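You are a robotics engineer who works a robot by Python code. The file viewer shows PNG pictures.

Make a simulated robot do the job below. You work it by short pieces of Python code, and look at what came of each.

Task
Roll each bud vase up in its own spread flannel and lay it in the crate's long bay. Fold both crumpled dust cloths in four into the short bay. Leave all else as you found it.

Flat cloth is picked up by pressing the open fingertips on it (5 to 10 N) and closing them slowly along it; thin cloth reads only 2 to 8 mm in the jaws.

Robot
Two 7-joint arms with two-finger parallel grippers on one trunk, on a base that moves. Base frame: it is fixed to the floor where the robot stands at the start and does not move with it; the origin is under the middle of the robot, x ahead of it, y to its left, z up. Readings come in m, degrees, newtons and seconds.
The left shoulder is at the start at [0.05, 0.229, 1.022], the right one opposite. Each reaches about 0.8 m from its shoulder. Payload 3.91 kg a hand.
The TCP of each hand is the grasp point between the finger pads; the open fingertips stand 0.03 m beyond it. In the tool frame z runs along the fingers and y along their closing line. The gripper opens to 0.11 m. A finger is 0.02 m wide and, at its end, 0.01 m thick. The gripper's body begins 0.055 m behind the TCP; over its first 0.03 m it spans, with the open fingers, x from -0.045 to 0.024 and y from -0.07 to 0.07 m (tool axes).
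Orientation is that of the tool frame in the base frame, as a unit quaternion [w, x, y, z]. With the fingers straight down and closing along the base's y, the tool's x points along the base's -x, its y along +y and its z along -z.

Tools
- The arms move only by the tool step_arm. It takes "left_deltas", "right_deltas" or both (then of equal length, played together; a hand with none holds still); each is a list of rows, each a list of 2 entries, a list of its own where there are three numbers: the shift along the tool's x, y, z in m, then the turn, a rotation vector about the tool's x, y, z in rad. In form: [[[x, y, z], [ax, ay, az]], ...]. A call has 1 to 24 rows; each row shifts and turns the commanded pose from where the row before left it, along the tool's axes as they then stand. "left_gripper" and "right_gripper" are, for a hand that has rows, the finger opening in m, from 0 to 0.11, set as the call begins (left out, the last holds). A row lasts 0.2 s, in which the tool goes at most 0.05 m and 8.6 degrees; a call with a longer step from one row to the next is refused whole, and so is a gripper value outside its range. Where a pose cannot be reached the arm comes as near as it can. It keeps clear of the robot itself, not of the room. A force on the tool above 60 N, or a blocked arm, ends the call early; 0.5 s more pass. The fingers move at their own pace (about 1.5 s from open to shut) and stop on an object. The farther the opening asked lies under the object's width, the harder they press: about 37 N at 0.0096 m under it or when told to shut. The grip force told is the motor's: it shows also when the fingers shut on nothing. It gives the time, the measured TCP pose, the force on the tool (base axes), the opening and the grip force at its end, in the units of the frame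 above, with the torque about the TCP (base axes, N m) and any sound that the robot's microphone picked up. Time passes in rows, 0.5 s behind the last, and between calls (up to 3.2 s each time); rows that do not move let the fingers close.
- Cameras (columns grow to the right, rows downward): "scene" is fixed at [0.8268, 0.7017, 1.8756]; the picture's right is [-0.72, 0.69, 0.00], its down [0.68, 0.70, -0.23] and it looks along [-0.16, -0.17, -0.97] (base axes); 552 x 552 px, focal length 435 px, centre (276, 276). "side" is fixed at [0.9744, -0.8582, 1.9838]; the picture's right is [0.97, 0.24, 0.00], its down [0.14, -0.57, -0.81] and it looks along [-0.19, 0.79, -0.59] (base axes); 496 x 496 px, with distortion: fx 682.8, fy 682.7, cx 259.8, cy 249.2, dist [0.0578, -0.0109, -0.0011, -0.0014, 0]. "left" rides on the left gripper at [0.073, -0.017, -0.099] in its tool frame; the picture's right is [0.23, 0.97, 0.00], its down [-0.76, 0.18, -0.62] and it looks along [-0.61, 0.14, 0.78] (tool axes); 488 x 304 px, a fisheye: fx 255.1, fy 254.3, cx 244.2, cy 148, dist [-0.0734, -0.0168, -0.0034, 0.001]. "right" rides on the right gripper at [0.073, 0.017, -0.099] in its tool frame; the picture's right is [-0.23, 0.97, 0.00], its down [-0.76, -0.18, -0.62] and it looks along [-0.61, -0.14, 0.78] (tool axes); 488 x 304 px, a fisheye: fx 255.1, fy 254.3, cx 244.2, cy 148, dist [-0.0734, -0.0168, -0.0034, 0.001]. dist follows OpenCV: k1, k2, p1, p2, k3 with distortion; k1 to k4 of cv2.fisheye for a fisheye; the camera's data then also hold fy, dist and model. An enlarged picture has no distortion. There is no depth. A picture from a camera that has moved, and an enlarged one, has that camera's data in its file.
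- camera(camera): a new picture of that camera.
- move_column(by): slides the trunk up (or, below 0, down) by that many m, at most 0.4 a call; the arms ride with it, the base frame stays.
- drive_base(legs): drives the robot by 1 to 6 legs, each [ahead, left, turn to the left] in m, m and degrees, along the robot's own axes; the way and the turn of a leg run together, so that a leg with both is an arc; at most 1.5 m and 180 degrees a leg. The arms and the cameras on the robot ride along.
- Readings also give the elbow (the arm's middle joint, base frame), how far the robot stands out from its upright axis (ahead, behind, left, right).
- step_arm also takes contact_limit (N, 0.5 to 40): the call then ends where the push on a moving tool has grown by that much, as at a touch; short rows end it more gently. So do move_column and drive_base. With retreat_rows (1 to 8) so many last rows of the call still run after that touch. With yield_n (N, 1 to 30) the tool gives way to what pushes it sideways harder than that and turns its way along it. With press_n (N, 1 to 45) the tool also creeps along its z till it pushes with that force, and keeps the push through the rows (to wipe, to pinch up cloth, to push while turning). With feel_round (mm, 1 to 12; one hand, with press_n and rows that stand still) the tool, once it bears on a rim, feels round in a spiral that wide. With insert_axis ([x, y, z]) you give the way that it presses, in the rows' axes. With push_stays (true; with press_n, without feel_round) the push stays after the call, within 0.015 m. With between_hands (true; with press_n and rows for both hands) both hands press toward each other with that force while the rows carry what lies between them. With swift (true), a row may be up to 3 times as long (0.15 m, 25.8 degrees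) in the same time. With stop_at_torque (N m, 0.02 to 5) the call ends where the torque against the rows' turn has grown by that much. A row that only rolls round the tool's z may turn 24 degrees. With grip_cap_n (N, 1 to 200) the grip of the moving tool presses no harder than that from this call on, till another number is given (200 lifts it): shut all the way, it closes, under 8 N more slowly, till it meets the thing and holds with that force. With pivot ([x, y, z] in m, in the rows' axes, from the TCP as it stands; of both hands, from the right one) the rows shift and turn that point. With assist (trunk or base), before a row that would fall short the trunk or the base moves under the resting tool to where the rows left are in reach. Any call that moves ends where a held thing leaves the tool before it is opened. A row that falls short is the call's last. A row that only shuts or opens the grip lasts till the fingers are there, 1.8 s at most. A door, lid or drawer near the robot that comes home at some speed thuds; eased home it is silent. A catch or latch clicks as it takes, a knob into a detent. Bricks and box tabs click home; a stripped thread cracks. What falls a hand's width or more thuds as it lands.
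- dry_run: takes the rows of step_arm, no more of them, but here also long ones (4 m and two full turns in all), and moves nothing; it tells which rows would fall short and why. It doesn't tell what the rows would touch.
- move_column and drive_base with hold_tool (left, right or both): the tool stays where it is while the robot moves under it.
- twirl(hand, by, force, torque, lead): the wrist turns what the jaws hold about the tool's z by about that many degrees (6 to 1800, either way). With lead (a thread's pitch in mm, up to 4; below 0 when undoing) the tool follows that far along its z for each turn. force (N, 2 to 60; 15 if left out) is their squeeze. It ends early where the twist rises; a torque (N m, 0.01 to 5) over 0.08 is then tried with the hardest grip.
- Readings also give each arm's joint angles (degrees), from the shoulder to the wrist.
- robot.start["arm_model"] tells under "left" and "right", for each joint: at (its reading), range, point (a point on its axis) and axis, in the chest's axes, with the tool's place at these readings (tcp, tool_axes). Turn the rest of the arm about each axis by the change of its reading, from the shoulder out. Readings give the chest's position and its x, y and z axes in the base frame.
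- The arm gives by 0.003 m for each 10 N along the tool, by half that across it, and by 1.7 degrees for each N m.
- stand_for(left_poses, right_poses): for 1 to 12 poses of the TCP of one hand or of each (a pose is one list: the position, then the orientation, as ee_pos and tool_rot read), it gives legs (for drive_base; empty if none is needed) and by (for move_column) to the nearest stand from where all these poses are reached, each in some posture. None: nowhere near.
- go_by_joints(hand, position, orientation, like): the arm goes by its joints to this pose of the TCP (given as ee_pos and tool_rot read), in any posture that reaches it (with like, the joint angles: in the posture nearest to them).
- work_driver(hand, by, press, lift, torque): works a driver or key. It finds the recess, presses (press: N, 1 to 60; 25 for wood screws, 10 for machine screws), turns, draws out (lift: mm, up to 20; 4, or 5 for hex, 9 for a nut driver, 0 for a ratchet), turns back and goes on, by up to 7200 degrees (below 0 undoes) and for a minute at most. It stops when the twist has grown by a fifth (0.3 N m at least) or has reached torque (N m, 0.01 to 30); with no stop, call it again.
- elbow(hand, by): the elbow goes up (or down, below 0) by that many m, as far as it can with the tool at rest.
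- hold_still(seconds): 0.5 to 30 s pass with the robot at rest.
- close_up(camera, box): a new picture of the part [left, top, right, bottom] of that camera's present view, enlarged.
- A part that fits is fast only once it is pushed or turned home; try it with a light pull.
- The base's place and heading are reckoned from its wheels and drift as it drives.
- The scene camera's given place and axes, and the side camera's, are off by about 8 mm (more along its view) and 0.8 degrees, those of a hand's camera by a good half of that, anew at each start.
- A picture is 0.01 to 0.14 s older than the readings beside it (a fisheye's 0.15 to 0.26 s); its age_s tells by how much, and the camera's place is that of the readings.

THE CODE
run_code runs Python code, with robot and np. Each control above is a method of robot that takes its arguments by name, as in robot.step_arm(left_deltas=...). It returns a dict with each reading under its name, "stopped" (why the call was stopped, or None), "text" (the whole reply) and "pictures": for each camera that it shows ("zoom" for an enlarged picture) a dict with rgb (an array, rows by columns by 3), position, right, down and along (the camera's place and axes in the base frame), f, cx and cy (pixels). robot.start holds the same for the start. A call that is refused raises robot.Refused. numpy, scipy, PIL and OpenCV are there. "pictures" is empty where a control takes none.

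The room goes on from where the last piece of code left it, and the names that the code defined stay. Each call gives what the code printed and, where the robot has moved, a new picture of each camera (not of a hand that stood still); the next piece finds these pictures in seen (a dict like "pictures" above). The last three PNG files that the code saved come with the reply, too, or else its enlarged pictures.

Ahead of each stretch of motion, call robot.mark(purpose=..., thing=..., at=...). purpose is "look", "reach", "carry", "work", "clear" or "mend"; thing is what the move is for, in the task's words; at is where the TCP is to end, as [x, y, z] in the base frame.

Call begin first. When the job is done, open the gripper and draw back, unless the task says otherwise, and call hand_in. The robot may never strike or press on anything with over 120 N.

Request:
begin()

```text
The code runs in /workdir/runs/start0.
clock: 0.0
left_ee_pos: [0.3221, 0.419, 1.0801]
left_tool_rot: [0.0, 0.0, 1.0, 0.004]
left_ft_force: [0.0, 0.0, 0.0]
left_torque: [0.0, 0.0, 0.0]
left_finger_gap: 0.1101
left_finger_force: 0.1
left_joint angles: [7.6, 118.3, 17.5, 102.4, 123.8, -106.3, 19.9]
left_elbow: [0.0488, 0.499, 1.1759]
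right_ee_pos: [0.4086, 0.0673, 1.0055]
right_tool_rot: [0.0, -0.004, 1.0, 0.003]
right_ft_force: [0.0, 0.0, 0.0]
right_torque: [0.0, 0.0, 0.0]
right_finger_gap: 0.1101
right_finger_force: 0.1
right_joint angles: [96.6, -2.0, -65.1, 79.2, 92.2, -115.0, 82.6]
right_elbow: [0.3561, -0.2001, 1.066]
trunk travel left (down, up): [-0.242, 0.261]
robot x, y, heading: [0.0051, 0.0026, 0.1]
stands out: [0.46, 0.3, 0.57, 0.3]
chest position: [-0.0001, 0.0001, 1.0224]
chest axes: [[1.0, 0.0, 0.0], [0.0, 1.0, 0.0], [0.0, 0.0, 1.0]]
at 0 s; pictures: scene, right, left, side
```

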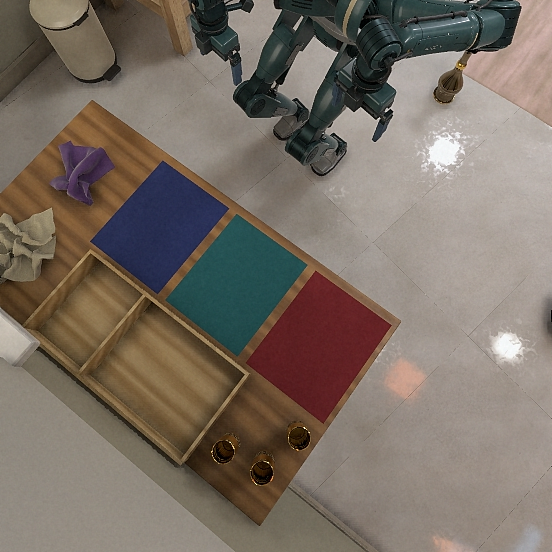

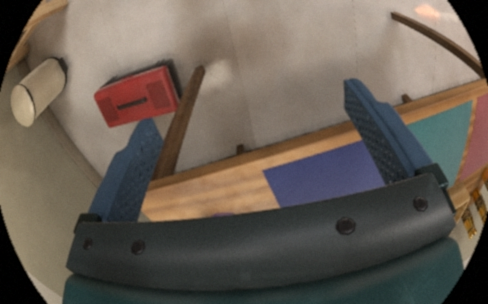

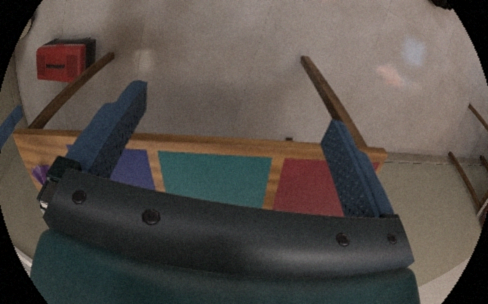

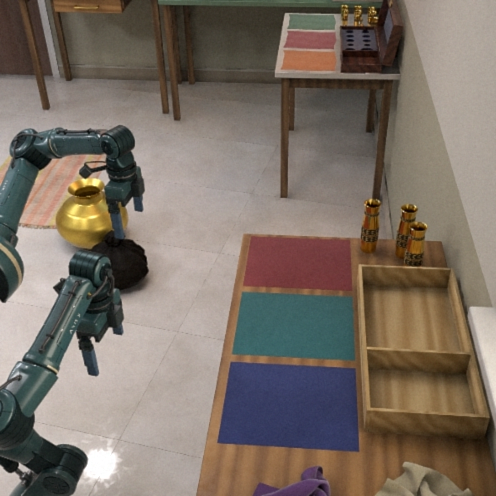

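```python
import json
from PIL import Image
print(robot.start.keys())
for k,v in robot.start['pictures'].items():
    print(k,{a:(b if a!='rgb' else b.shape) for a,b in v.items()})
print(robot.start['arm_model'])
r=robot.close_up(camera='scene',box=[0,80,420,540])
print(r['text'])
Image.fromarray(r['pictures']['zoom']['rgb']).save('a.png')
print({a:(b if a!='rgb' else b.shape) for a,b in r['pictures']['zoom'].items()})
r=robot.close_up(camera='side',box=[190,190,496,496])
Image.fromarray(r['pictures']['zoom']['rgb']).save('b.png')
print({a:(b if a!='rgb' else b.shape) for a,b in r['pictures']['zoom'].items()})
```

```text
dict_keys(['stopped', 'text', 'clock', 'left_ee_pos', 'left_tool_rot', 'left_ft_force', 'left_torque', 'left_finger_gap', 'left_finger_force', 'left_joint angles', 'left_elbow', 'right_ee_pos', 'right_tool_rot', 'right_ft_force', 'right_torque', 'right_finger_gap', 'right_finger_force', 'right_joint angles', 'right_elbow', 'trunk travel left (down, up)', 'robot x, y, heading', 'stands out', 'chest position', 'chest axes', 'pictures', 'arm_model'])
scene {'position': array([0.8268, 0.7017, 1.8756]), 'right': array([-0.7198,  0.6942,  0.    ]), 'down': array([ 0.6752,  0.7001, -0.2322]), 'along': array([-0.1612, -0.1671, -0.9727]), 'f': 435.4, 'cx': 276.0, 'cy': 276.0, 'age_s': 0.074, 'rgb': (552, 552, 3)}
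right {'position': array([0.334 , 0.0833, 1.1033]), 'right': array([0.2183, 0.9758, 0.0064]), 'down': array([ 0.763 , -0.1748,  0.6222]), 'along': array([ 0.6084, -0.131 , -0.7827]), 'f': 255.1, 'cx': 244.2, 'cy': 148.0, 'fy': 254.3, 'dist': array([-0.0734, -0.0168, -0.0034,  0.001 ]), 'model': 'fisheye', 'age_s': 0.195, 'rgb': (304, 488, 3)}
left {'position': array([0.2501, 0.4023, 1.1799]), 'right': array([-0.2278,  0.9737,  0.01  ]), 'down': array([0.7615, 0.1718, 0.625 ]), 'along': array([ 0.6068,  0.1499, -0.7805]), 'f': 255.1, 'cx': 244.2, 'cy': 148.0, 'fy': 254.3, 'dist': array([-0.0734, -0.0168, -0.0034,  0.001 ]), 'model': 'fisheye', 'age_s': 0.185, 'rgb': (304, 488, 3)}
side {'position': array([ 0.9744, -0.8582,  1.9838]), 'right': array([0.9719, 0.2355, 0.    ]), 'down': array([ 0.1379, -0.5693, -0.8105]), 'along': array([-0.1909,  0.7877, -0.5858]), 'f': 682.8, 'cx': 259.8, 'cy': 249.2, 'fy': 682.7, 'dist': array([ 0.0578, -0.0109, -0.0011, -0.0014,  0.    ]), 'model': 'radial', 'age_s': 0.095, 'rgb': (496, 496, 3)}
{'left': {'at': [7.62, 118.25, 17.49, 102.43, 123.82, -106.34, 19.86], 'range': [[-66.0, 170.0], [-23.0, 147.0], [-147.0, 147.0], [2.0, 144.0], [-164.0, 164.0], [-115.0, 115.0], [-172.0, 172.0]], 'point': [[0.05, 0.1646, 0.0], [0.05, 0.229, 0.0], [0.0442, 0.3109, 0.0436], [0.0487, 0.4992, 0.1532], [0.1381, 0.4843, 0.1908], [0.3222, 0.4173, 0.2477], [0.3222, 0.4178, 0.1927]], 'axis': [[0.0, -1.0, 0.0], [0.9912, 0.0, 0.1326], [0.0628, -0.8809, -0.4691], [0.4093, 0.4514, -0.7929], [-0.9024, 0.3284, -0.2788], [-0.3396, -0.9405, -0.0088], [-0.0005, -0.0091, 1.0]], 'slides': [False, False, False, False, False, False, False], 'tcp': [0.3223, 0.419, 0.0577], 'tool_axes': [[-1.0, -0.0001, -0.0005], [-0.0001, 1.0, 0.0091], [0.0005, 0.0091, -1.0]]}, 'right':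 {'at': [96.59, -2.0, -65.14, 79.17, 92.2, -115.03, 82.63], 'range': [[-66.0, 170.0], [-23.0, 147.0], [-147.0, 147.0], [2.0, 144.0], [-164.0, 164.0], [-115.0, 115.0], [-172.0, 172.0]], 'point': [[0.05, -0.1646, 0.0], [0.05, -0.229, 0.0], [0.1423, -0.2258, 0.0107], [0.3562, -0.2001, 0.0438], [0.3864, -0.1166, 0.0856], [0.4084, 0.0664, 0.173], [0.4085, 0.0667, 0.118]], 'axis': [[0.0, -1.0, 0.0], [0.1147, 0.0, -0.9934], [0.9928, 0.0349, 0.1147], [-0.0895, -0.4201, 0.903], [0.1082, 0.8972, 0.4282], [0.9928, -0.1198, 0.0001], [0.0008, 0.0055, -1.0]], 'slides': [False, False, False, False, False, False, False], 'tcp': [0.4086, 0.0674, -0.017], 'tool_axes': [[-1.0, -0.0086, -0.0008], [-0.0086, 0.9999, 0.0054], [0.0008, 0.0055, -1.0]]}}
1.20 times; it has an f, cx and cy of its own
{'position': array([0.8268, 0.7017, 1.8756]), 'right': array([-0.7198,  0.6942,  0.    ]), 'down': array([ 0.6752,  0.7001, -0.2322]), 'along': array([-0.1612, -0.1671, -0.9727]), 'f': 522.4, 'cx': 331.2, 'cy': 235.2, 'age_s': 0.074, 'rgb': (552, 552, 3)}
{'position': array([ 0.9744, -0.8582,  1.9838]), 'right': array([0.9719, 0.2355, 0.    ]), 'down': array([ 0.1379, -0.5693, -0.8105]), 'along': array([-0.1909,  0.7877, -0.5858]), 'f': 1112.2, 'cx': 113.4, 'cy': 96.4, 'age_s': 0.095, 'rgb': (496, 496, 3)}
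at 0 s; pictures: a.png, b.png
```

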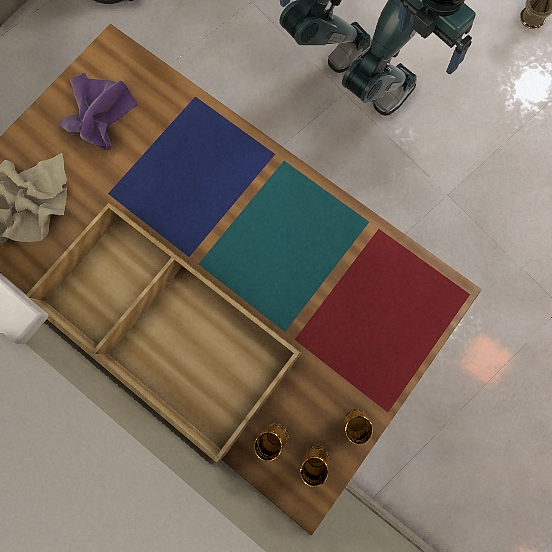

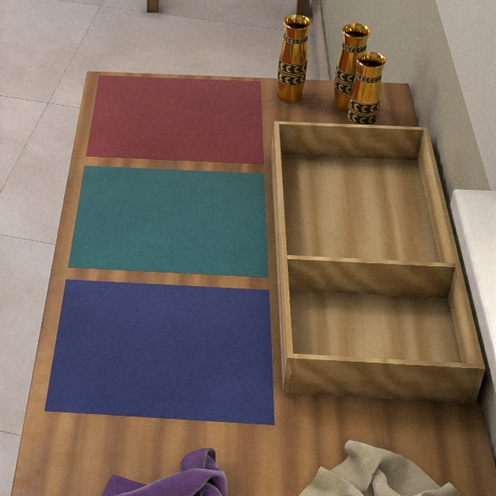

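```python
Z={}
def zoom(cam,box,name,up=1):
    r=robot.close_up(camera=cam,box=box)
    p=r['pictures']['zoom']; Z[name]=p
    im=Image.fromarray(p['rgb'])
    if up!=1: im=im.resize((int(im.width*up),int(im.height*up)),Image.LANCZOS)
    im.save(name+'.png'); return p
zoom('scene',[190,390,330,530],'vs')
zoom('side',[345,185,445,285],'vside')
zoom('scene',[0,125,175,300],'cl')
```

```text
at 0 s; pictures: vs.png, vside.png, cl.png
```

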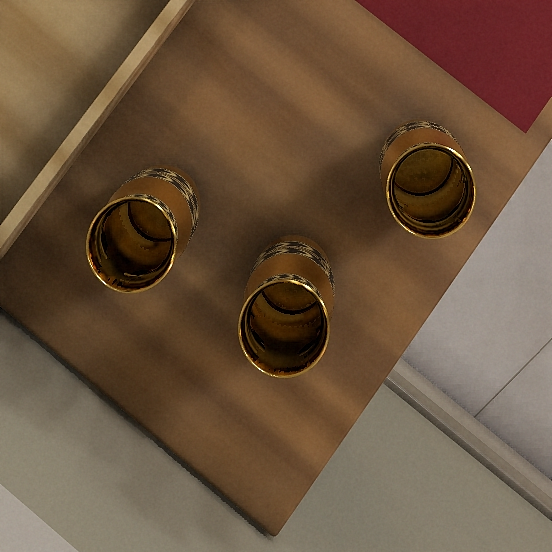

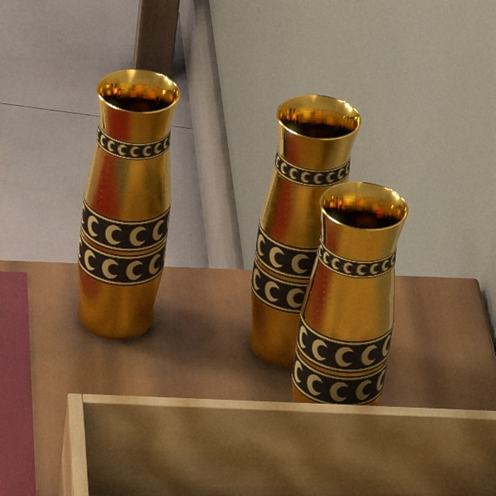

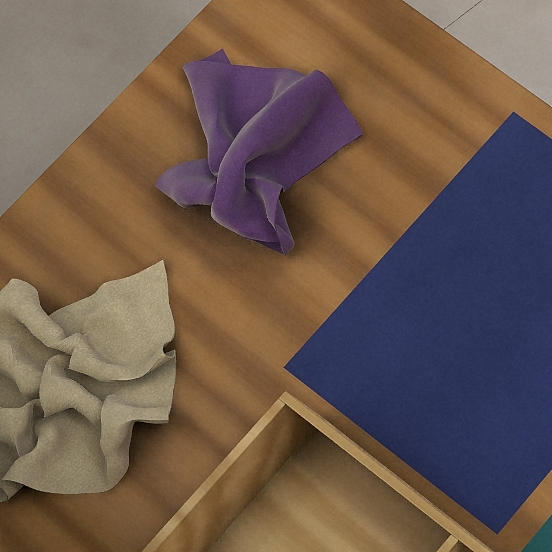

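```python
import cv2
from scipy.spatial.transform import Rotation as Rot
np.set_printoptions(precision=4,suppress=True,linewidth=160)
def ray(p,u,v):
    f=p['f']; fy=p.get('fy',f)
    K=np.array([[f,0,p['cx']],[0,fy,p['cy']],[0,0,1.]])
    pt=np.array([[[u,v]]],float)
    if p.get('model')=='fisheye':
        x,y=cv2.fisheye.undistortPoints(pt,K,np.array(p['dist'],float))[0,0]
    elif p.get('model')=='radial':
        x,y=cv2.undistortPoints(pt,K,np.array(p['dist'],float))[0,0]
    else:
        x,y=(u-p['cx'])/f,(v-p['cy'])/fy
    d=x*np.array(p['right'])+y*np.array(p['down'])+np.array(p['along'])
    return np.array(p['position'],float),d/np.linalg.norm(d)
def onz(p,u,v,z):
    o,d=ray(p,u,v); return o+d*(z-o[2])/d[2]
def tri(*obs):
    A=np.zeros((3,3));b=np.zeros(3);R=[]
    for p,u,v in obs:
        o,d=ray(p,u,v);M=np.eye(3)-np.outer(d,d);A+=M;b+=M@o;R.append((o,M))
    x=np.linalg.solve(A,b)
    return x,[round(float(np.linalg.norm(M@(x-o))),4) for o,M in R]
def proj(p,X):
    X=np.atleast_2d(np.array(X,float))-np.array(p['position'])
    c=np.stack([X@np.array(p['right']),X@np.array(p['down']),X@np.array(p['along'])],1)
    f=p['f']; fy=p.get('fy',f)
    K=np.array([[f,0,p['cx']],[0,fy,p['cy']],[0,0,1.]])
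    if p.get('model')=='fisheye':
        r=np.hypot(c[:,0],c[:,1]);th=np.arctan2(r,c[:,2]);k=p['dist']
        td=th*(1+k[0]*th**2+k[1]*th**4+k[2]*th**6+k[3]*th**8)
        s=td/np.maximum(r,1e-9)
        return np.stack([f*c[:,0]*s+p['cx'],fy*c[:,1]*s+p['cy']],1)
    if p.get('model')=='radial':
        return cv2.projectPoints(c.reshape(-1,1,3),np.zeros(3),np.zeros(3),K,np.array(p['dist'],float))[0].reshape(-1,2)
    return np.stack([f*c[:,0]/c[:,2]+p['cx'],fy*c[:,1]/c[:,2]+p['cy']],1)
A=robot.close_up(camera='scene',box=[0,80,420,540])['pictures']['zoom']
B=robot.close_up(camera='side',box=[190,190,496,496])['pictures']['zoom']
pairs={'red_nl':((472,294),(99,76)),'red_fl':((387,412),(261,81)),'red_fr':((295,340),(263.5,164)),'red_nr':((379,229),(87,156)),
'teal_nl':((368,220),(84.5,166)),'teal_fl':((286,331),(264,173.5)),'teal_fr':((200,263),(268,277)),'teal_nr':((283,160),(69,267)),
'blue_nl':((274,154),(65.5,279.5)),'blue_fl':((190,257),(269,290)),'blue_fr':((108,193),(275,424.5)),'blue_nr':((195,96),(45,410.5)),
'tab_nl':((481,290),(87,71)),'tab_fl':((312,534),(409,83)),
'crate_nl':((300,353),(274,121)),'crate_fl':((219,462),(426,127)),'crate_nr':((109,204),(286,359)),'crate_fr':((28,296),(485,368))}
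for k,(a,b) in pairs.items():
    print(k,*tri((A,*a),(B,*b)))
for a,b in [((431,190),(139,90)),((283,327),(319,116)),((131,244),(364,204))]:
    print(tri((Z['vs'],*a),(Z['vside'],*b)))
```

```text
red_nl [0.5328 0.8096 0.7883] [0.0096, 0.0096]
red_fl [0.8297 0.8506 0.7956] [0.0128, 0.0128]
red_fr [0.865  0.6227 0.7846] [0.0124, 0.0124]
red_nr [0.5714 0.5766 0.7843] [0.0088, 0.0088]
teal_nl [0.5749 0.5464 0.7869] [0.0089, 0.0089]
teal_fl [0.8676 0.5967 0.7854] [0.0141, 0.0141]
teal_fr [0.9035 0.3638 0.778 ] [0.0148, 0.0148]
teal_nr [0.6115 0.3154 0.779 ] [0.0087, 0.0087]
blue_nl [0.6145 0.2901 0.7772] [0.0073, 0.0073]
blue_fl [0.9094 0.3385 0.7767] [0.0138, 0.0138]
blue_fr [0.9471 0.1006 0.7722] [0.0141, 0.0141]
blue_nr [0.6498 0.0547 0.7705] [0.009, 0.009]
tab_nl [0.5106 0.8166 0.7904] [0.0066, 0.0066]
tab_fl [1.0922 0.9079 0.7916] [0.0184, 0.0184]
crate_nl [0.8732 0.6523 0.8557] [0.0125, 0.0125]
crate_fl [1.1171 0.6915 0.8541] [0.0172, 0.0172]
crate_nr [0.9517 0.1569 0.8384] [0.0117, 0.0117]
crate_fr [1.1965 0.1949 0.841 ] [0.0218, 0.0218]
(array([0.8849, 0.8168, 0.9537]), [0.0131, 0.0131])
(array([0.9853, 0.8119, 0.9526]), [0.0147, 0.0147])
(array([1.0145, 0.7305, 0.9502]), [0.015, 0.015])
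at 0 s; pictures: 007_zoom.png, 008_zoom.png
```

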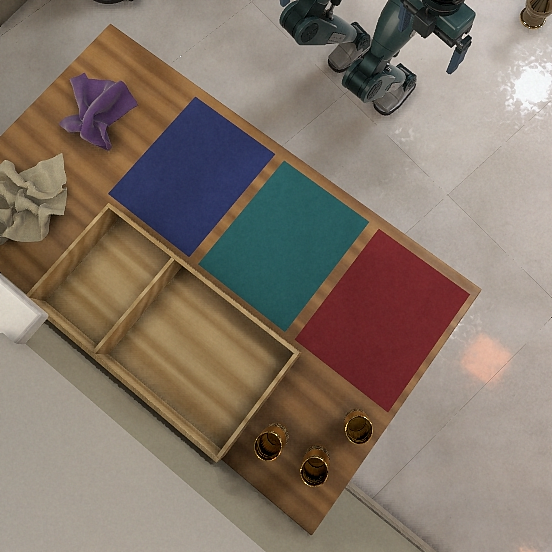

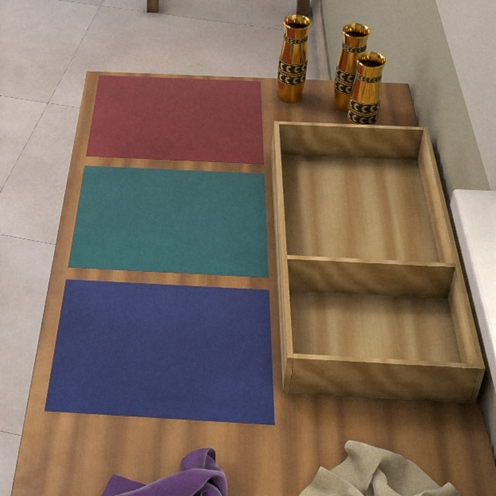

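```python
zoom('scene',[190,0,410,160],'f_sc')
zoom('side',[50,150,190,390],'f_sd')
zoom('left',[0,0,488,304],'l0',up=2)
print(Z['l0']['rgb'].shape,Z['f_sc']['rgb'].shape,Z['f_sd']['rgb'].shape)
```

```text
(488, 488, 3) (552, 552, 3) (496, 496, 3)
at 0 s; pictures: f_sc.png, f_sd.png, l0.png
```

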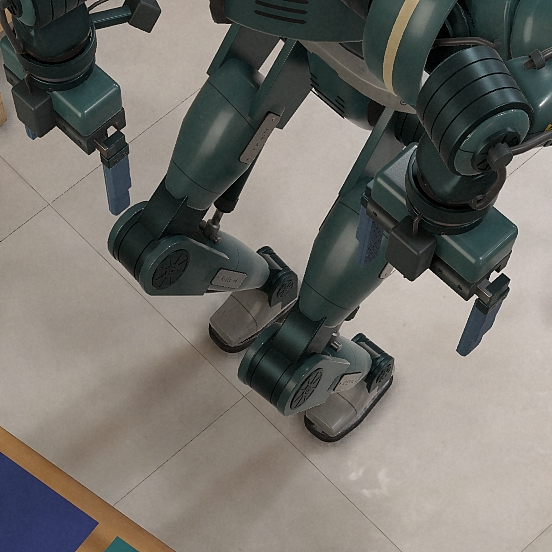

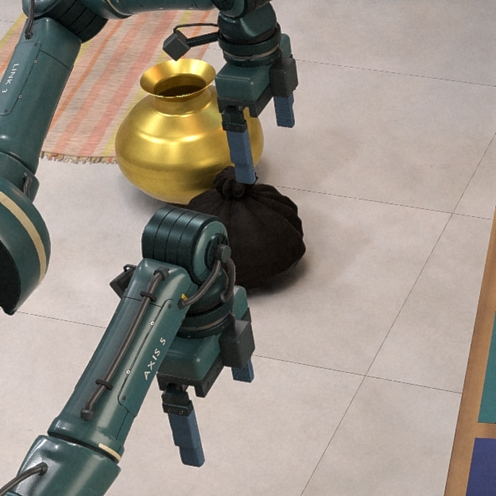

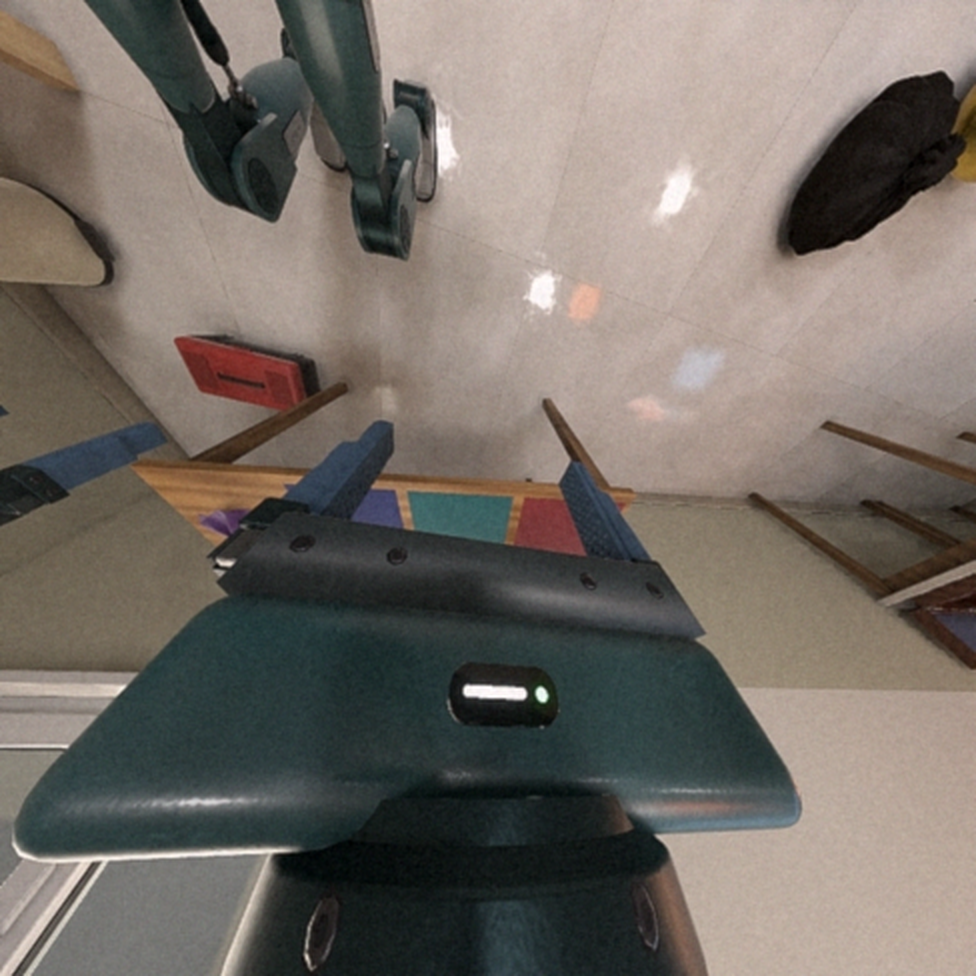

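```python
def grid(names,out,cols=2,size=600):
    ims=[Image.fromarray(Z[n]['rgb']).resize((size,size),Image.LANCZOS) for n in names]
    rows=(len(ims)+cols-1)//cols
    G=Image.new('RGB',(cols*size,rows*size))
    for i,im in enumerate(ims): G.paste(im,((i%cols)*size,(i//cols)*size))
    G.save(out)
def zq(cam,box,name):
    Z[name]=robot.close_up(camera=cam,box=box)['pictures']['zoom'];return Z[name]
zq('left',[90,50,290,250],'lz1'); zq('left',[220,60,420,260],'lz2')
zq('right',[130,70,330,270],'rz1'); zq('right',[288,40,488,240],'rz2')
grid(['lz1','lz2','rz1','rz2'],'g1.png',size=488)
zq('scene',[190,20,282,112],'s1');zq('scene',[318,70,410,162],'s2')
grid(['s1','s2'],'g2.png',size=552)
zq('side',[90,160,173,243],'d1');zq('side',[65,305,148,388],'d2')
grid(['d1','d2'],'g3.png',size=496)
```

```text
at 0 s; pictures: g1.png, g2.png, g3.png
```

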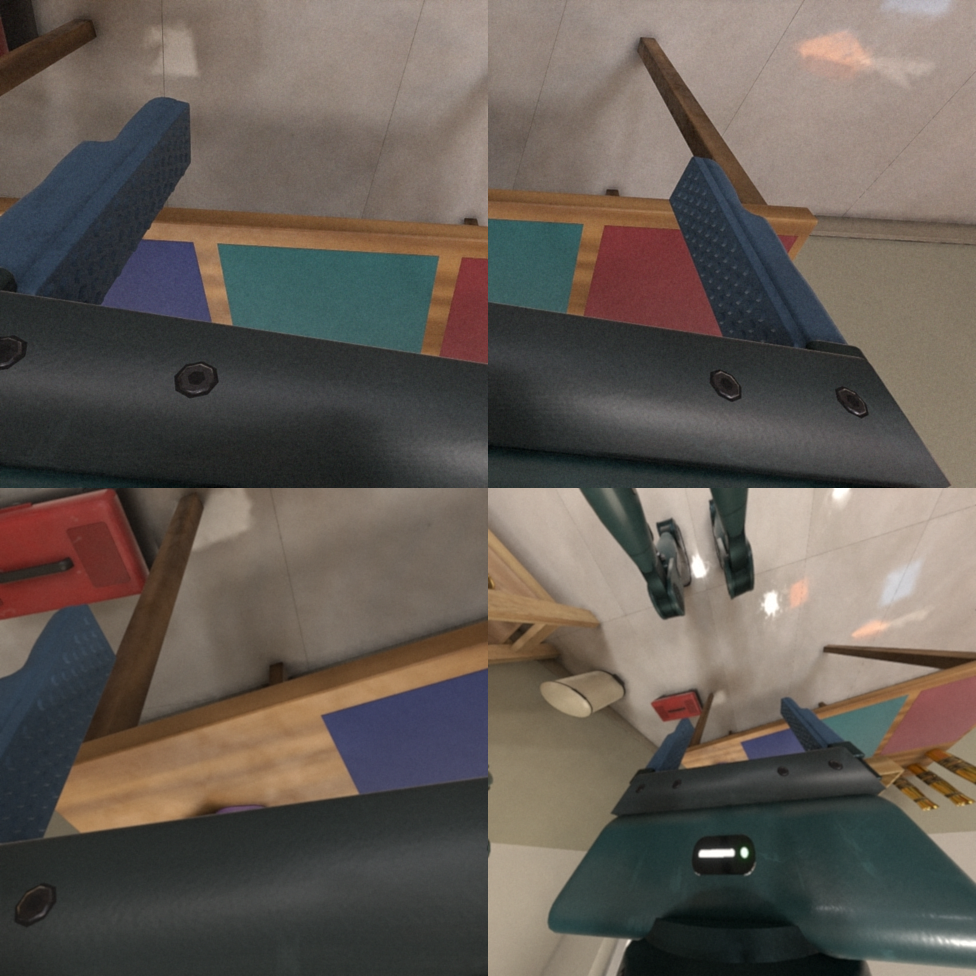

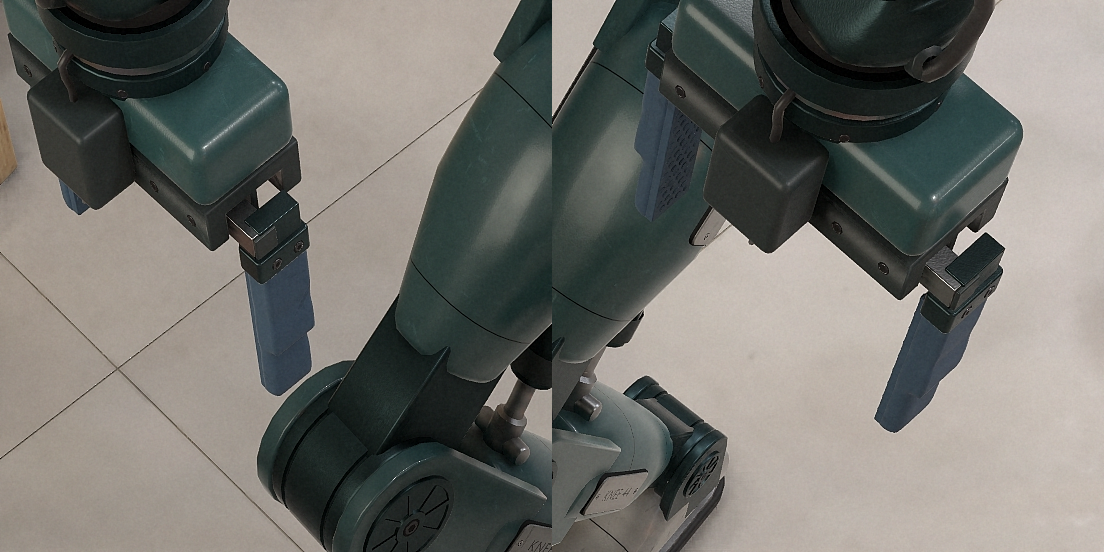

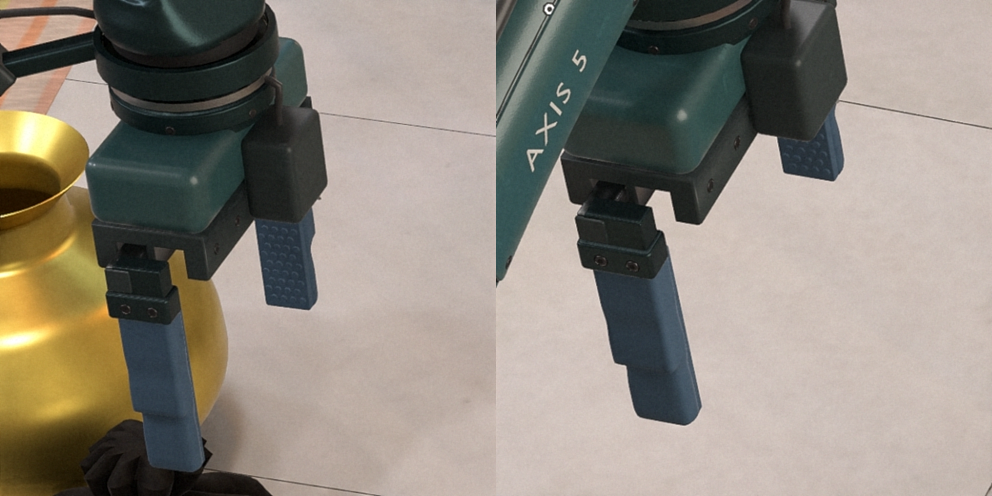

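```python
from scipy.optimize import least_squares
def adj(p,c):
    q=dict(p);R=Rot.from_rotvec(c[3:]).as_matrix()
    q['position']=np.array(p['position'])+c[:3]
    M=np.stack([p['right'],p['down'],p['along']],1); U,S,Vt=np.linalg.svd(M);M=R@U@Vt
    q['right'],q['down'],q['along']=M[:,0],M[:,1],M[:,2];return q
Lp=np.array(robot.start['left_ee_pos']);Rp=np.array(robot.start['right_ee_pos'])
known=[('sc',Z['s1'],(294,383),Rp+[0,.064,-.03]),('sc',Z['s2'],(358,419),Lp+[0,.064,-.03]),
('sd',Z['d1'],(173,470),Lp+[0,-.064,-.03]),('sd',Z['d1'],(288,307),Lp+[0,.055,-.03]),
('sd',Z['d2'],(167,421),Rp+[0,-.064,-.03]),('sd',Z['d2'],(314,179),Rp+[0,.055,-.03])]
obs=[]
for k,(a,b) in pairs.items():
    if k in('crate_fr',):continue
    obs+=[(k,'sc',A,a),(k,'sd',B,b)]
obs+=[('teal_nr','l',Z['lz1'],(218,244)),('blue_nl','l',Z['lz1'],(193,242)),('teal_nl','l',Z['lz1'],(438,257)),('red_nr','l',Z['lz1'],(461,258)),
('red_nl','l',Z['lz2'],(309,236)),('blue_nr','r',Z['rz1'],(322,226)),('teal_nl','r',Z['rz2'],(420,208)),('red_nr','r',Z['rz2'],(431,204))]
for i,(a,b) in enumerate([((431,190),(139,90)),((283,327),(319,116)),((131,244),(364,204))]):
    obs+=[('v%d'%i,'sc',Z['vs'],a),('v%d'%i,'sd',Z['vside'],b)]
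names=sorted({o[0] for o in obs});cams=['sc','sd','l','r']
X0=np.array([tri(*[(o[2],*o[3]) for o in obs if o[0]==n])[0] for n in names])
def res(x):
    C={c:x[6*i:6*i+6] for i,c in enumerate(cams)};zt,zc,zv=x[24:27];X=x[27:].reshape(-1,3);r=[]
    for n,c,p,uv in obs:
        q=adj(p,C[c]);o,d=ray(q,*uv);v=X[names.index(n)]-o
        r+=list(np.cross(d,v)/0.0015)
    for c,p,uv,P in known:
        q=adj(p,C[c]);o,d=ray(q,*uv); r+=list(np.cross(d,P-o)/0.004)
    for n,P in zip(names,X):
        r.append((P[2]-(zc if n.startswith('crate') else zv if n[0]=='v' else zt-(0.001 if n.startswith('tab') else 0)))/0.0007)
    for c in cams:
        s=1 if c in('sc','sd') else .6
        r+=list(C[c][:3]/(0.008*s))+list(C[c][3:]/np.radians(0.7*s))
    return np.array(r)
s=least_squares(res,np.r_[np.zeros(24),.78,.85,.95,X0.ravel()])
x=s.x;print(s.cost,x[24:27]);print(x[:24].reshape(4,6))
CC={c:x[6*i:6*i+6] for i,c in enumerate(cams)}
PT=dict(zip(names,x[27:].reshape(-1,3)))
for n in names:print(n,PT[n])
print(np.sqrt(np.diag(np.linalg.inv(s.jac.T@s.jac)))[24:33])
```

```text
22.836296708149913 [0.7833 0.8498 0.9435]
[[-0.0006 -0.0033  0.0198 -0.0036 -0.0054 -0.0029]
 [-0.0075  0.0122 -0.0097 -0.0058  0.0128 -0.0007]
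 [-0.0022 -0.0009 -0.0007 -0.0047  0.0019  0.0052]
 [ 0.0031 -0.0051 -0.0007 -0.0099 -0.0028 -0.0007]]
blue_fl [0.9015 0.3245 0.7832]
blue_fr [0.9386 0.0865 0.7834]
blue_nl [0.6069 0.2769 0.7834]
blue_nr [0.6427 0.0417 0.7833]
crate_fl [1.1113 0.682  0.8498]
crate_nl [0.8661 0.6432 0.8499]
crate_nr [0.9436 0.1421 0.8496]
red_fl [0.8221 0.8472 0.7835]
red_fr [0.8576 0.612  0.7832]
red_nl [0.5233 0.804  0.7831]
red_nr [0.5626 0.5658 0.7831]
tab_fl [1.0869 0.903  0.7823]
tab_nl [0.5    0.8126 0.7823]
teal_fl [0.8601 0.586  0.7833]
teal_fr [0.8957 0.35   0.7832]
teal_nl [0.566  0.538  0.7839]
teal_nr [0.6036 0.3028 0.7834]
v0 [0.8786 0.8124 0.9435]
v1 [0.98   0.8066 0.9435]
v2 [1.0091 0.7227 0.9435]
[0.0029 0.0031 0.003  0.0028 0.0031 0.003  0.003  0.0032 0.003 ]
at 0 s; pictures: none, as the robot has not moved
```

```python
TH=np.radians(8.78);ZT=0.783
Rz=lambda a:Rot.from_euler('z',a).as_matrix()
RT=Rz(TH)
def W2T(P): return (RT.T@np.array(P,float).T).T
def T2W(P): return (RT@np.array(P,float).T).T
for n in names:print(n,W2T(PT[n]))
from PIL import ImageDraw
def fix(p,cam): return adj(p,CC[{'scene':'sc','side':'sd','left':'l','right':'r'}[cam]])
def topview(p,xr,yr,z=None,res=0.001,name=None,step=0.05,lines=True):
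    z=ZT if z is None else z
    xs=np.arange(xr[1],xr[0],-res);ys=np.arange(yr[1],yr[0],-res)
    Y,X=np.meshgrid(ys,xs)
    P=T2W(np.stack([X.ravel(),Y.ravel(),np.full(X.size,z)],1))
    uv=proj(p,P).astype(np.float32)
    dep=(P-p['position'])@np.array(p['along']); uv[dep<0.01]=-10
    im=cv2.remap(p['rgb'],uv[:,0].reshape(X.shape)-.5,uv[:,1].reshape(X.shape)-.5,cv2.INTER_CUBIC)
    I=Image.fromarray(im);d=ImageDraw.Draw(I)
    if lines:
      for xv in np.arange(np.ceil(xr[0]/step)*step,xr[1],step):
        r=(xr[1]-xv)/res;d.text((0,r-5),'%.2f'%xv,fill=(255,255,0))
        for yv in np.arange(np.ceil(yr[0]/step)*step,yr[1],step):
            c=(yr[1]-yv)/res;d.line([c-2,r,c+2,r],fill=(255,255,255));d.line([c,r-2,c,r+2],fill=(255,255,255))
      for yv in np.arange(np.ceil(yr[0]/step)*step,yr[1],step):
        d.text(((yr[1]-yv)/res-10,0),'%.2f'%yv,fill=(255,255,0))
    if name:I.save(name)
    return I
p=fix(robot.close_up(camera='scene',box=[0,80,460,540])['pictures']['zoom'],'scene')
topview(p,(0.55,1.3),(-0.5,0.8),name='top.png')
p=fix(robot.camera(camera='side')['pictures']['side'],'side')
topview(p,(0.55,1.3),(-0.5,0.8),name='top2.png')
```

```text
blue_fl [0.9405 0.1831 0.7832]
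blue_fr [ 0.9408 -0.0578  0.7834]
blue_nl [0.642  0.1811 0.7834]
blue_nr [ 0.6415 -0.0569  0.7833]
crate_fl [1.2024 0.5044 0.8498]
crate_nl [0.9542 0.5035 0.8499]
crate_nr [ 0.9542 -0.0036  0.8496]
red_fl [0.9418 0.7118 0.7835]
red_fr [0.941  0.4739 0.7832]
red_nl [0.6399 0.7147 0.7831]
red_nr [0.6423 0.4733 0.7831]
tab_fl [1.212  0.7266 0.7823]
tab_nl [0.6182 0.7267 0.7823]
teal_fl [0.9395 0.4478 0.7833]
teal_fr [0.9386 0.2092 0.7832]
teal_nl [0.6415 0.4453 0.7839]
teal_nr [0.6428 0.2071 0.7834]
v0 [0.9924 0.6688 0.9435]
v1 [1.0916 0.6476 0.9435]
v2 [1.1076 0.5602 0.9435]
at 0 s; pictures: top.png, top2.png
```

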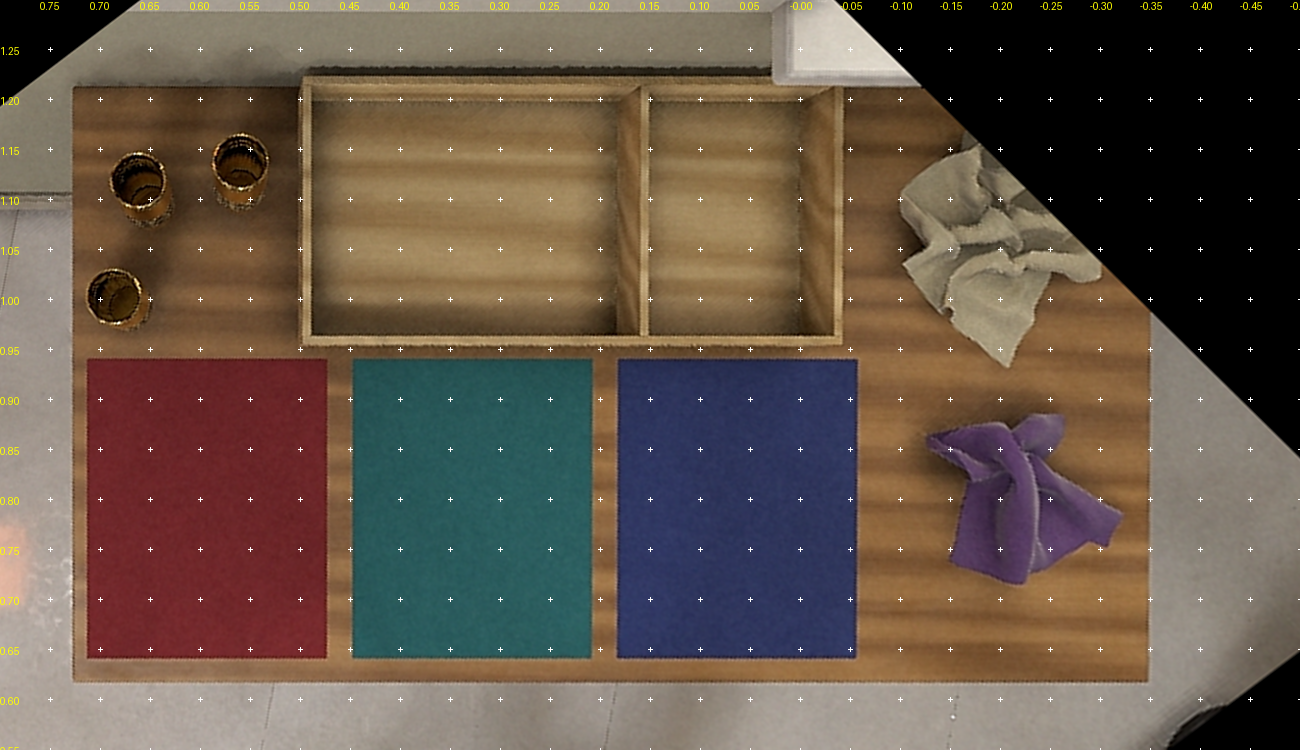

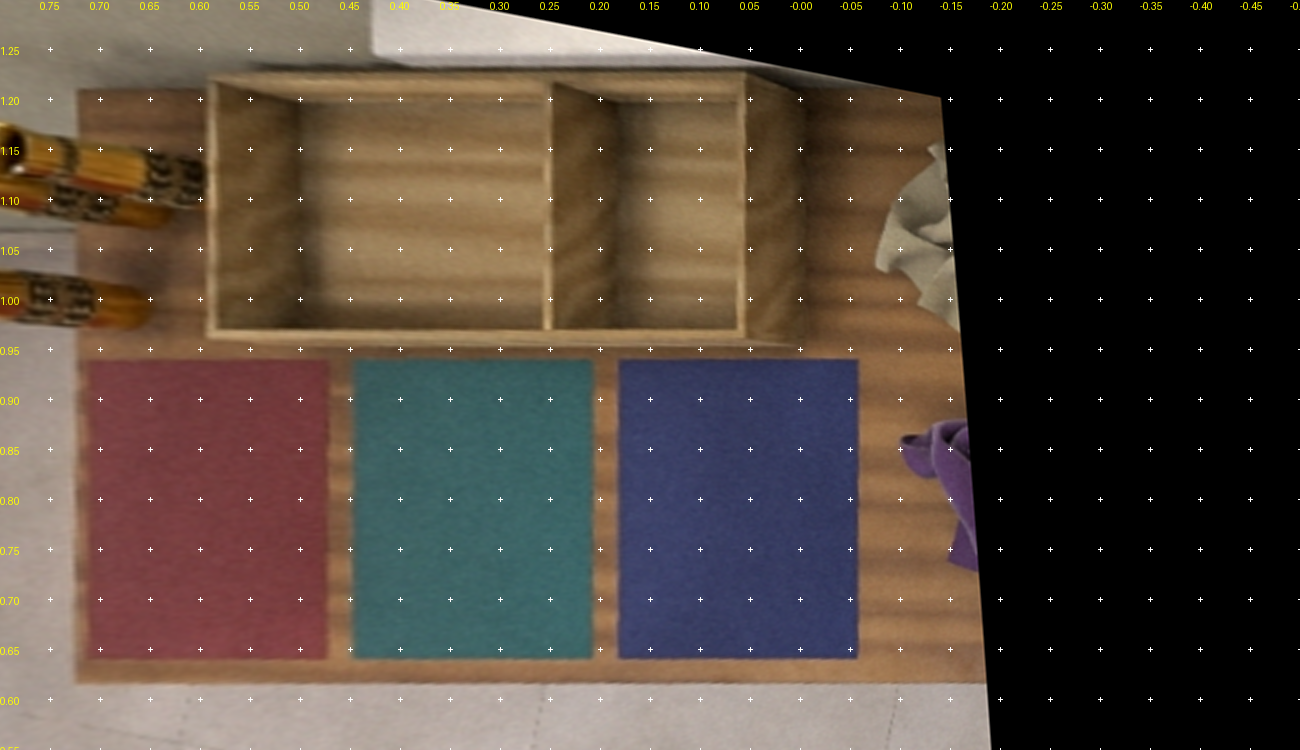

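```python
pl=fix(robot.start['pictures']['left'],'left');pr=fix(robot.start['pictures']['right'],'right')
print('legs',W2T(onz(pl,113,55,0)),W2T(onz(pl,303,57,0)),W2T(onz(pr,201,67,0)),W2T(onz(pr,392,15,0)))
print('toolbox',[W2T(onz(pl,u,v,0)) for u,v in[(95,38),(93,62)]],[W2T(onz(pr,u,v,0)) for u,v in[(172,60),(183,95)]])
ps=fix(robot.start['pictures']['scene'],'scene');pd=fix(robot.start['pictures']['side'],'side')
print('sill',tri((ps,39,343),(pd,469,307)),W2T(tri((ps,39,343),(pd,469,307))[0]))
print('bin',W2T(onz(ps,110,75,0)))
p=fix(zq('side',[335,190,418,273],'vs2'),'side')
# vase 0 profile: draw horizontal scale
V0=PT['v0'];im=Image.fromarray(p['rgb']).resize((992,992),Image.LANCZOS);d=ImageDraw.Draw(im)
o=p['position'];dv=V0-o;dv[2]=0;dv/=np.linalg.norm(dv);lat=np.array([dv[1],-dv[0],0])
for h in np.arange(0,0.161,0.02):
    for rr,c in[(0,'white'),(-.02,'cyan'),(.02,'cyan'),(-.025,'lime'),(.025,'lime'),(-.03,'red'),(.03,'red')]:
        u,v=proj(p,[V0[0],V0[1],ZT+h]+lat*rr)[0]*2; d.ellipse([u-2,v-2,u+2,v+2],fill=c)
im.save('prof.png')
zoom('side',[0,120,200,496],'rb')
AM=robot.start['arm_model']
def fk(h,q):
    m=AM[h];R=np.eye(3);t=np.zeros(3);pts=[]
    for i in range(7):
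        a=np.array(m['axis'][i],float);a/=np.linalg.norm(a);p0=np.array(m['point'][i])
        pts.append(R@p0+t)
        Ri=Rot.from_rotvec(a*np.radians(q[i]-m['at'][i])).as_matrix()
        t=t+R@(p0-Ri@p0);R=R@Ri
    return R@np.array(m['tcp'])+t,R@np.array(m['tool_axes']).T,pts
for h in('left','right'):
    P,R_,pts=fk(h,AM[h]['at']);print(np.linalg.norm(pts[3]-pts[1]),np.linalg.norm(pts[5]-pts[3]),np.linalg.norm(P-pts[5]))
```

```text
legs [ 0.6669 -0.2999  0.    ] [0.6496 0.6828 0.    ] [ 0.6479 -0.3104  0.    ] [0.653  0.6765 0.    ]
toolbox [array([ 0.5518, -0.4136,  0.    ]), array([ 0.6956, -0.4447,  0.    ])] [array([ 0.5562, -0.4208,  0.    ]), array([ 0.7456, -0.4586,  0.    ])]
sill (array([1.1222, 0.3152, 1.024 ]), [0.0022, 0.0022]) [1.1571 0.1402 1.024 ]
bin [ 0.2445 -1.0129  0.    ]
0.31061225024135797 0.3007326221080779 0.19000763142568775
0.3106639502742473 0.3007319903169598 0.1900027368223942
at 0 s; pictures: prof.png, rb.png
```

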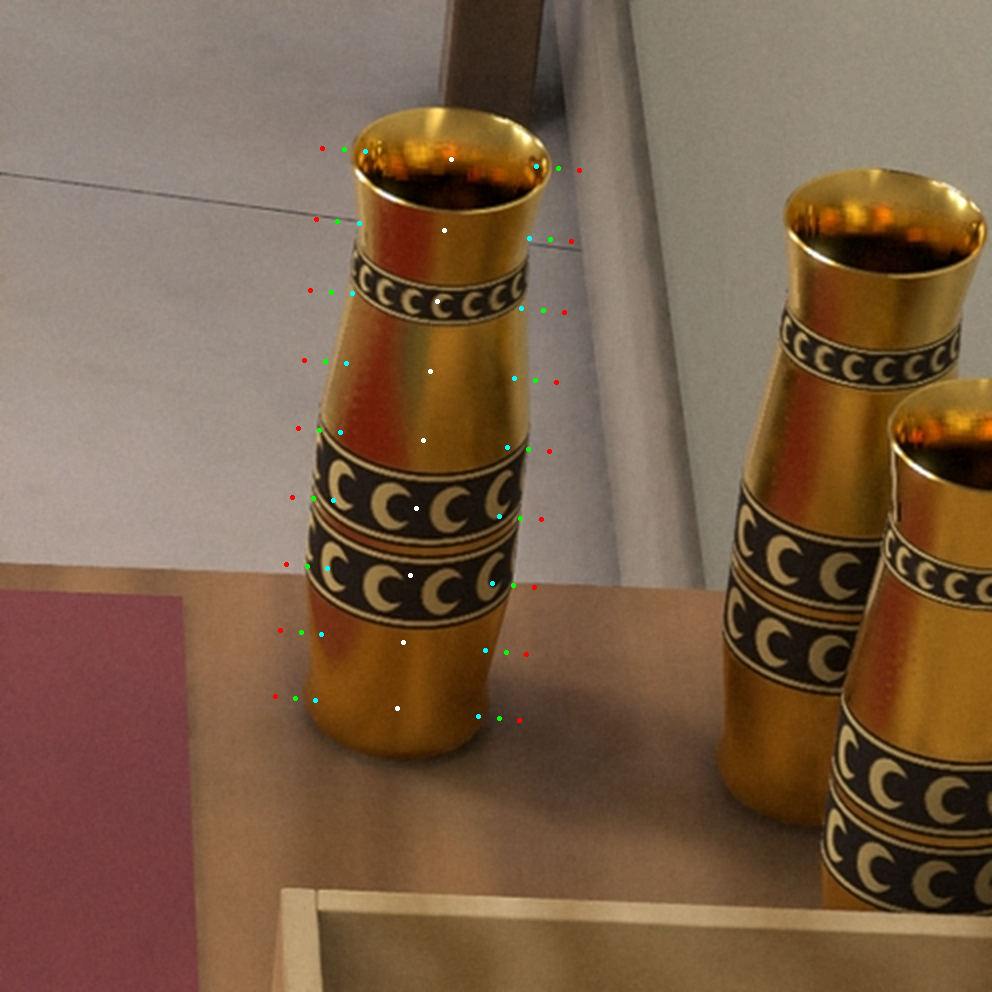

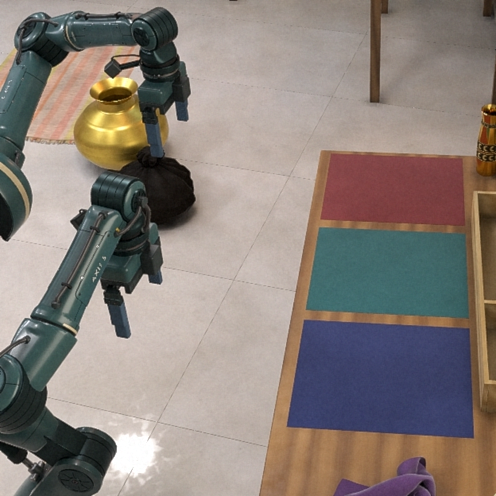

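```python
zoom('scene',[220,0,420,200],'body',up=1.6)
zoom('side',[0,250,246,496],'body2',up=1.6)
print(tri((ps,256,104),(pd,43,472)))
print(tri((ps,303,152),(fix(Z['l0'],'left'),385/2,235/2)),tri((ps,252,97),(fix(Z['l0'],'left'),245/2,185/2)))
```

```text
(array([ 0.2398, -0.0018,  0.6122]), [0.0151, 0.0151])
(array([0.1756, 0.1525, 0.3983]), [0.0083, 0.0083]) (array([ 0.1734, -0.1166,  0.4422]), [0.0046, 0.0046])
at 0 s; pictures: body.png, body2.png
```

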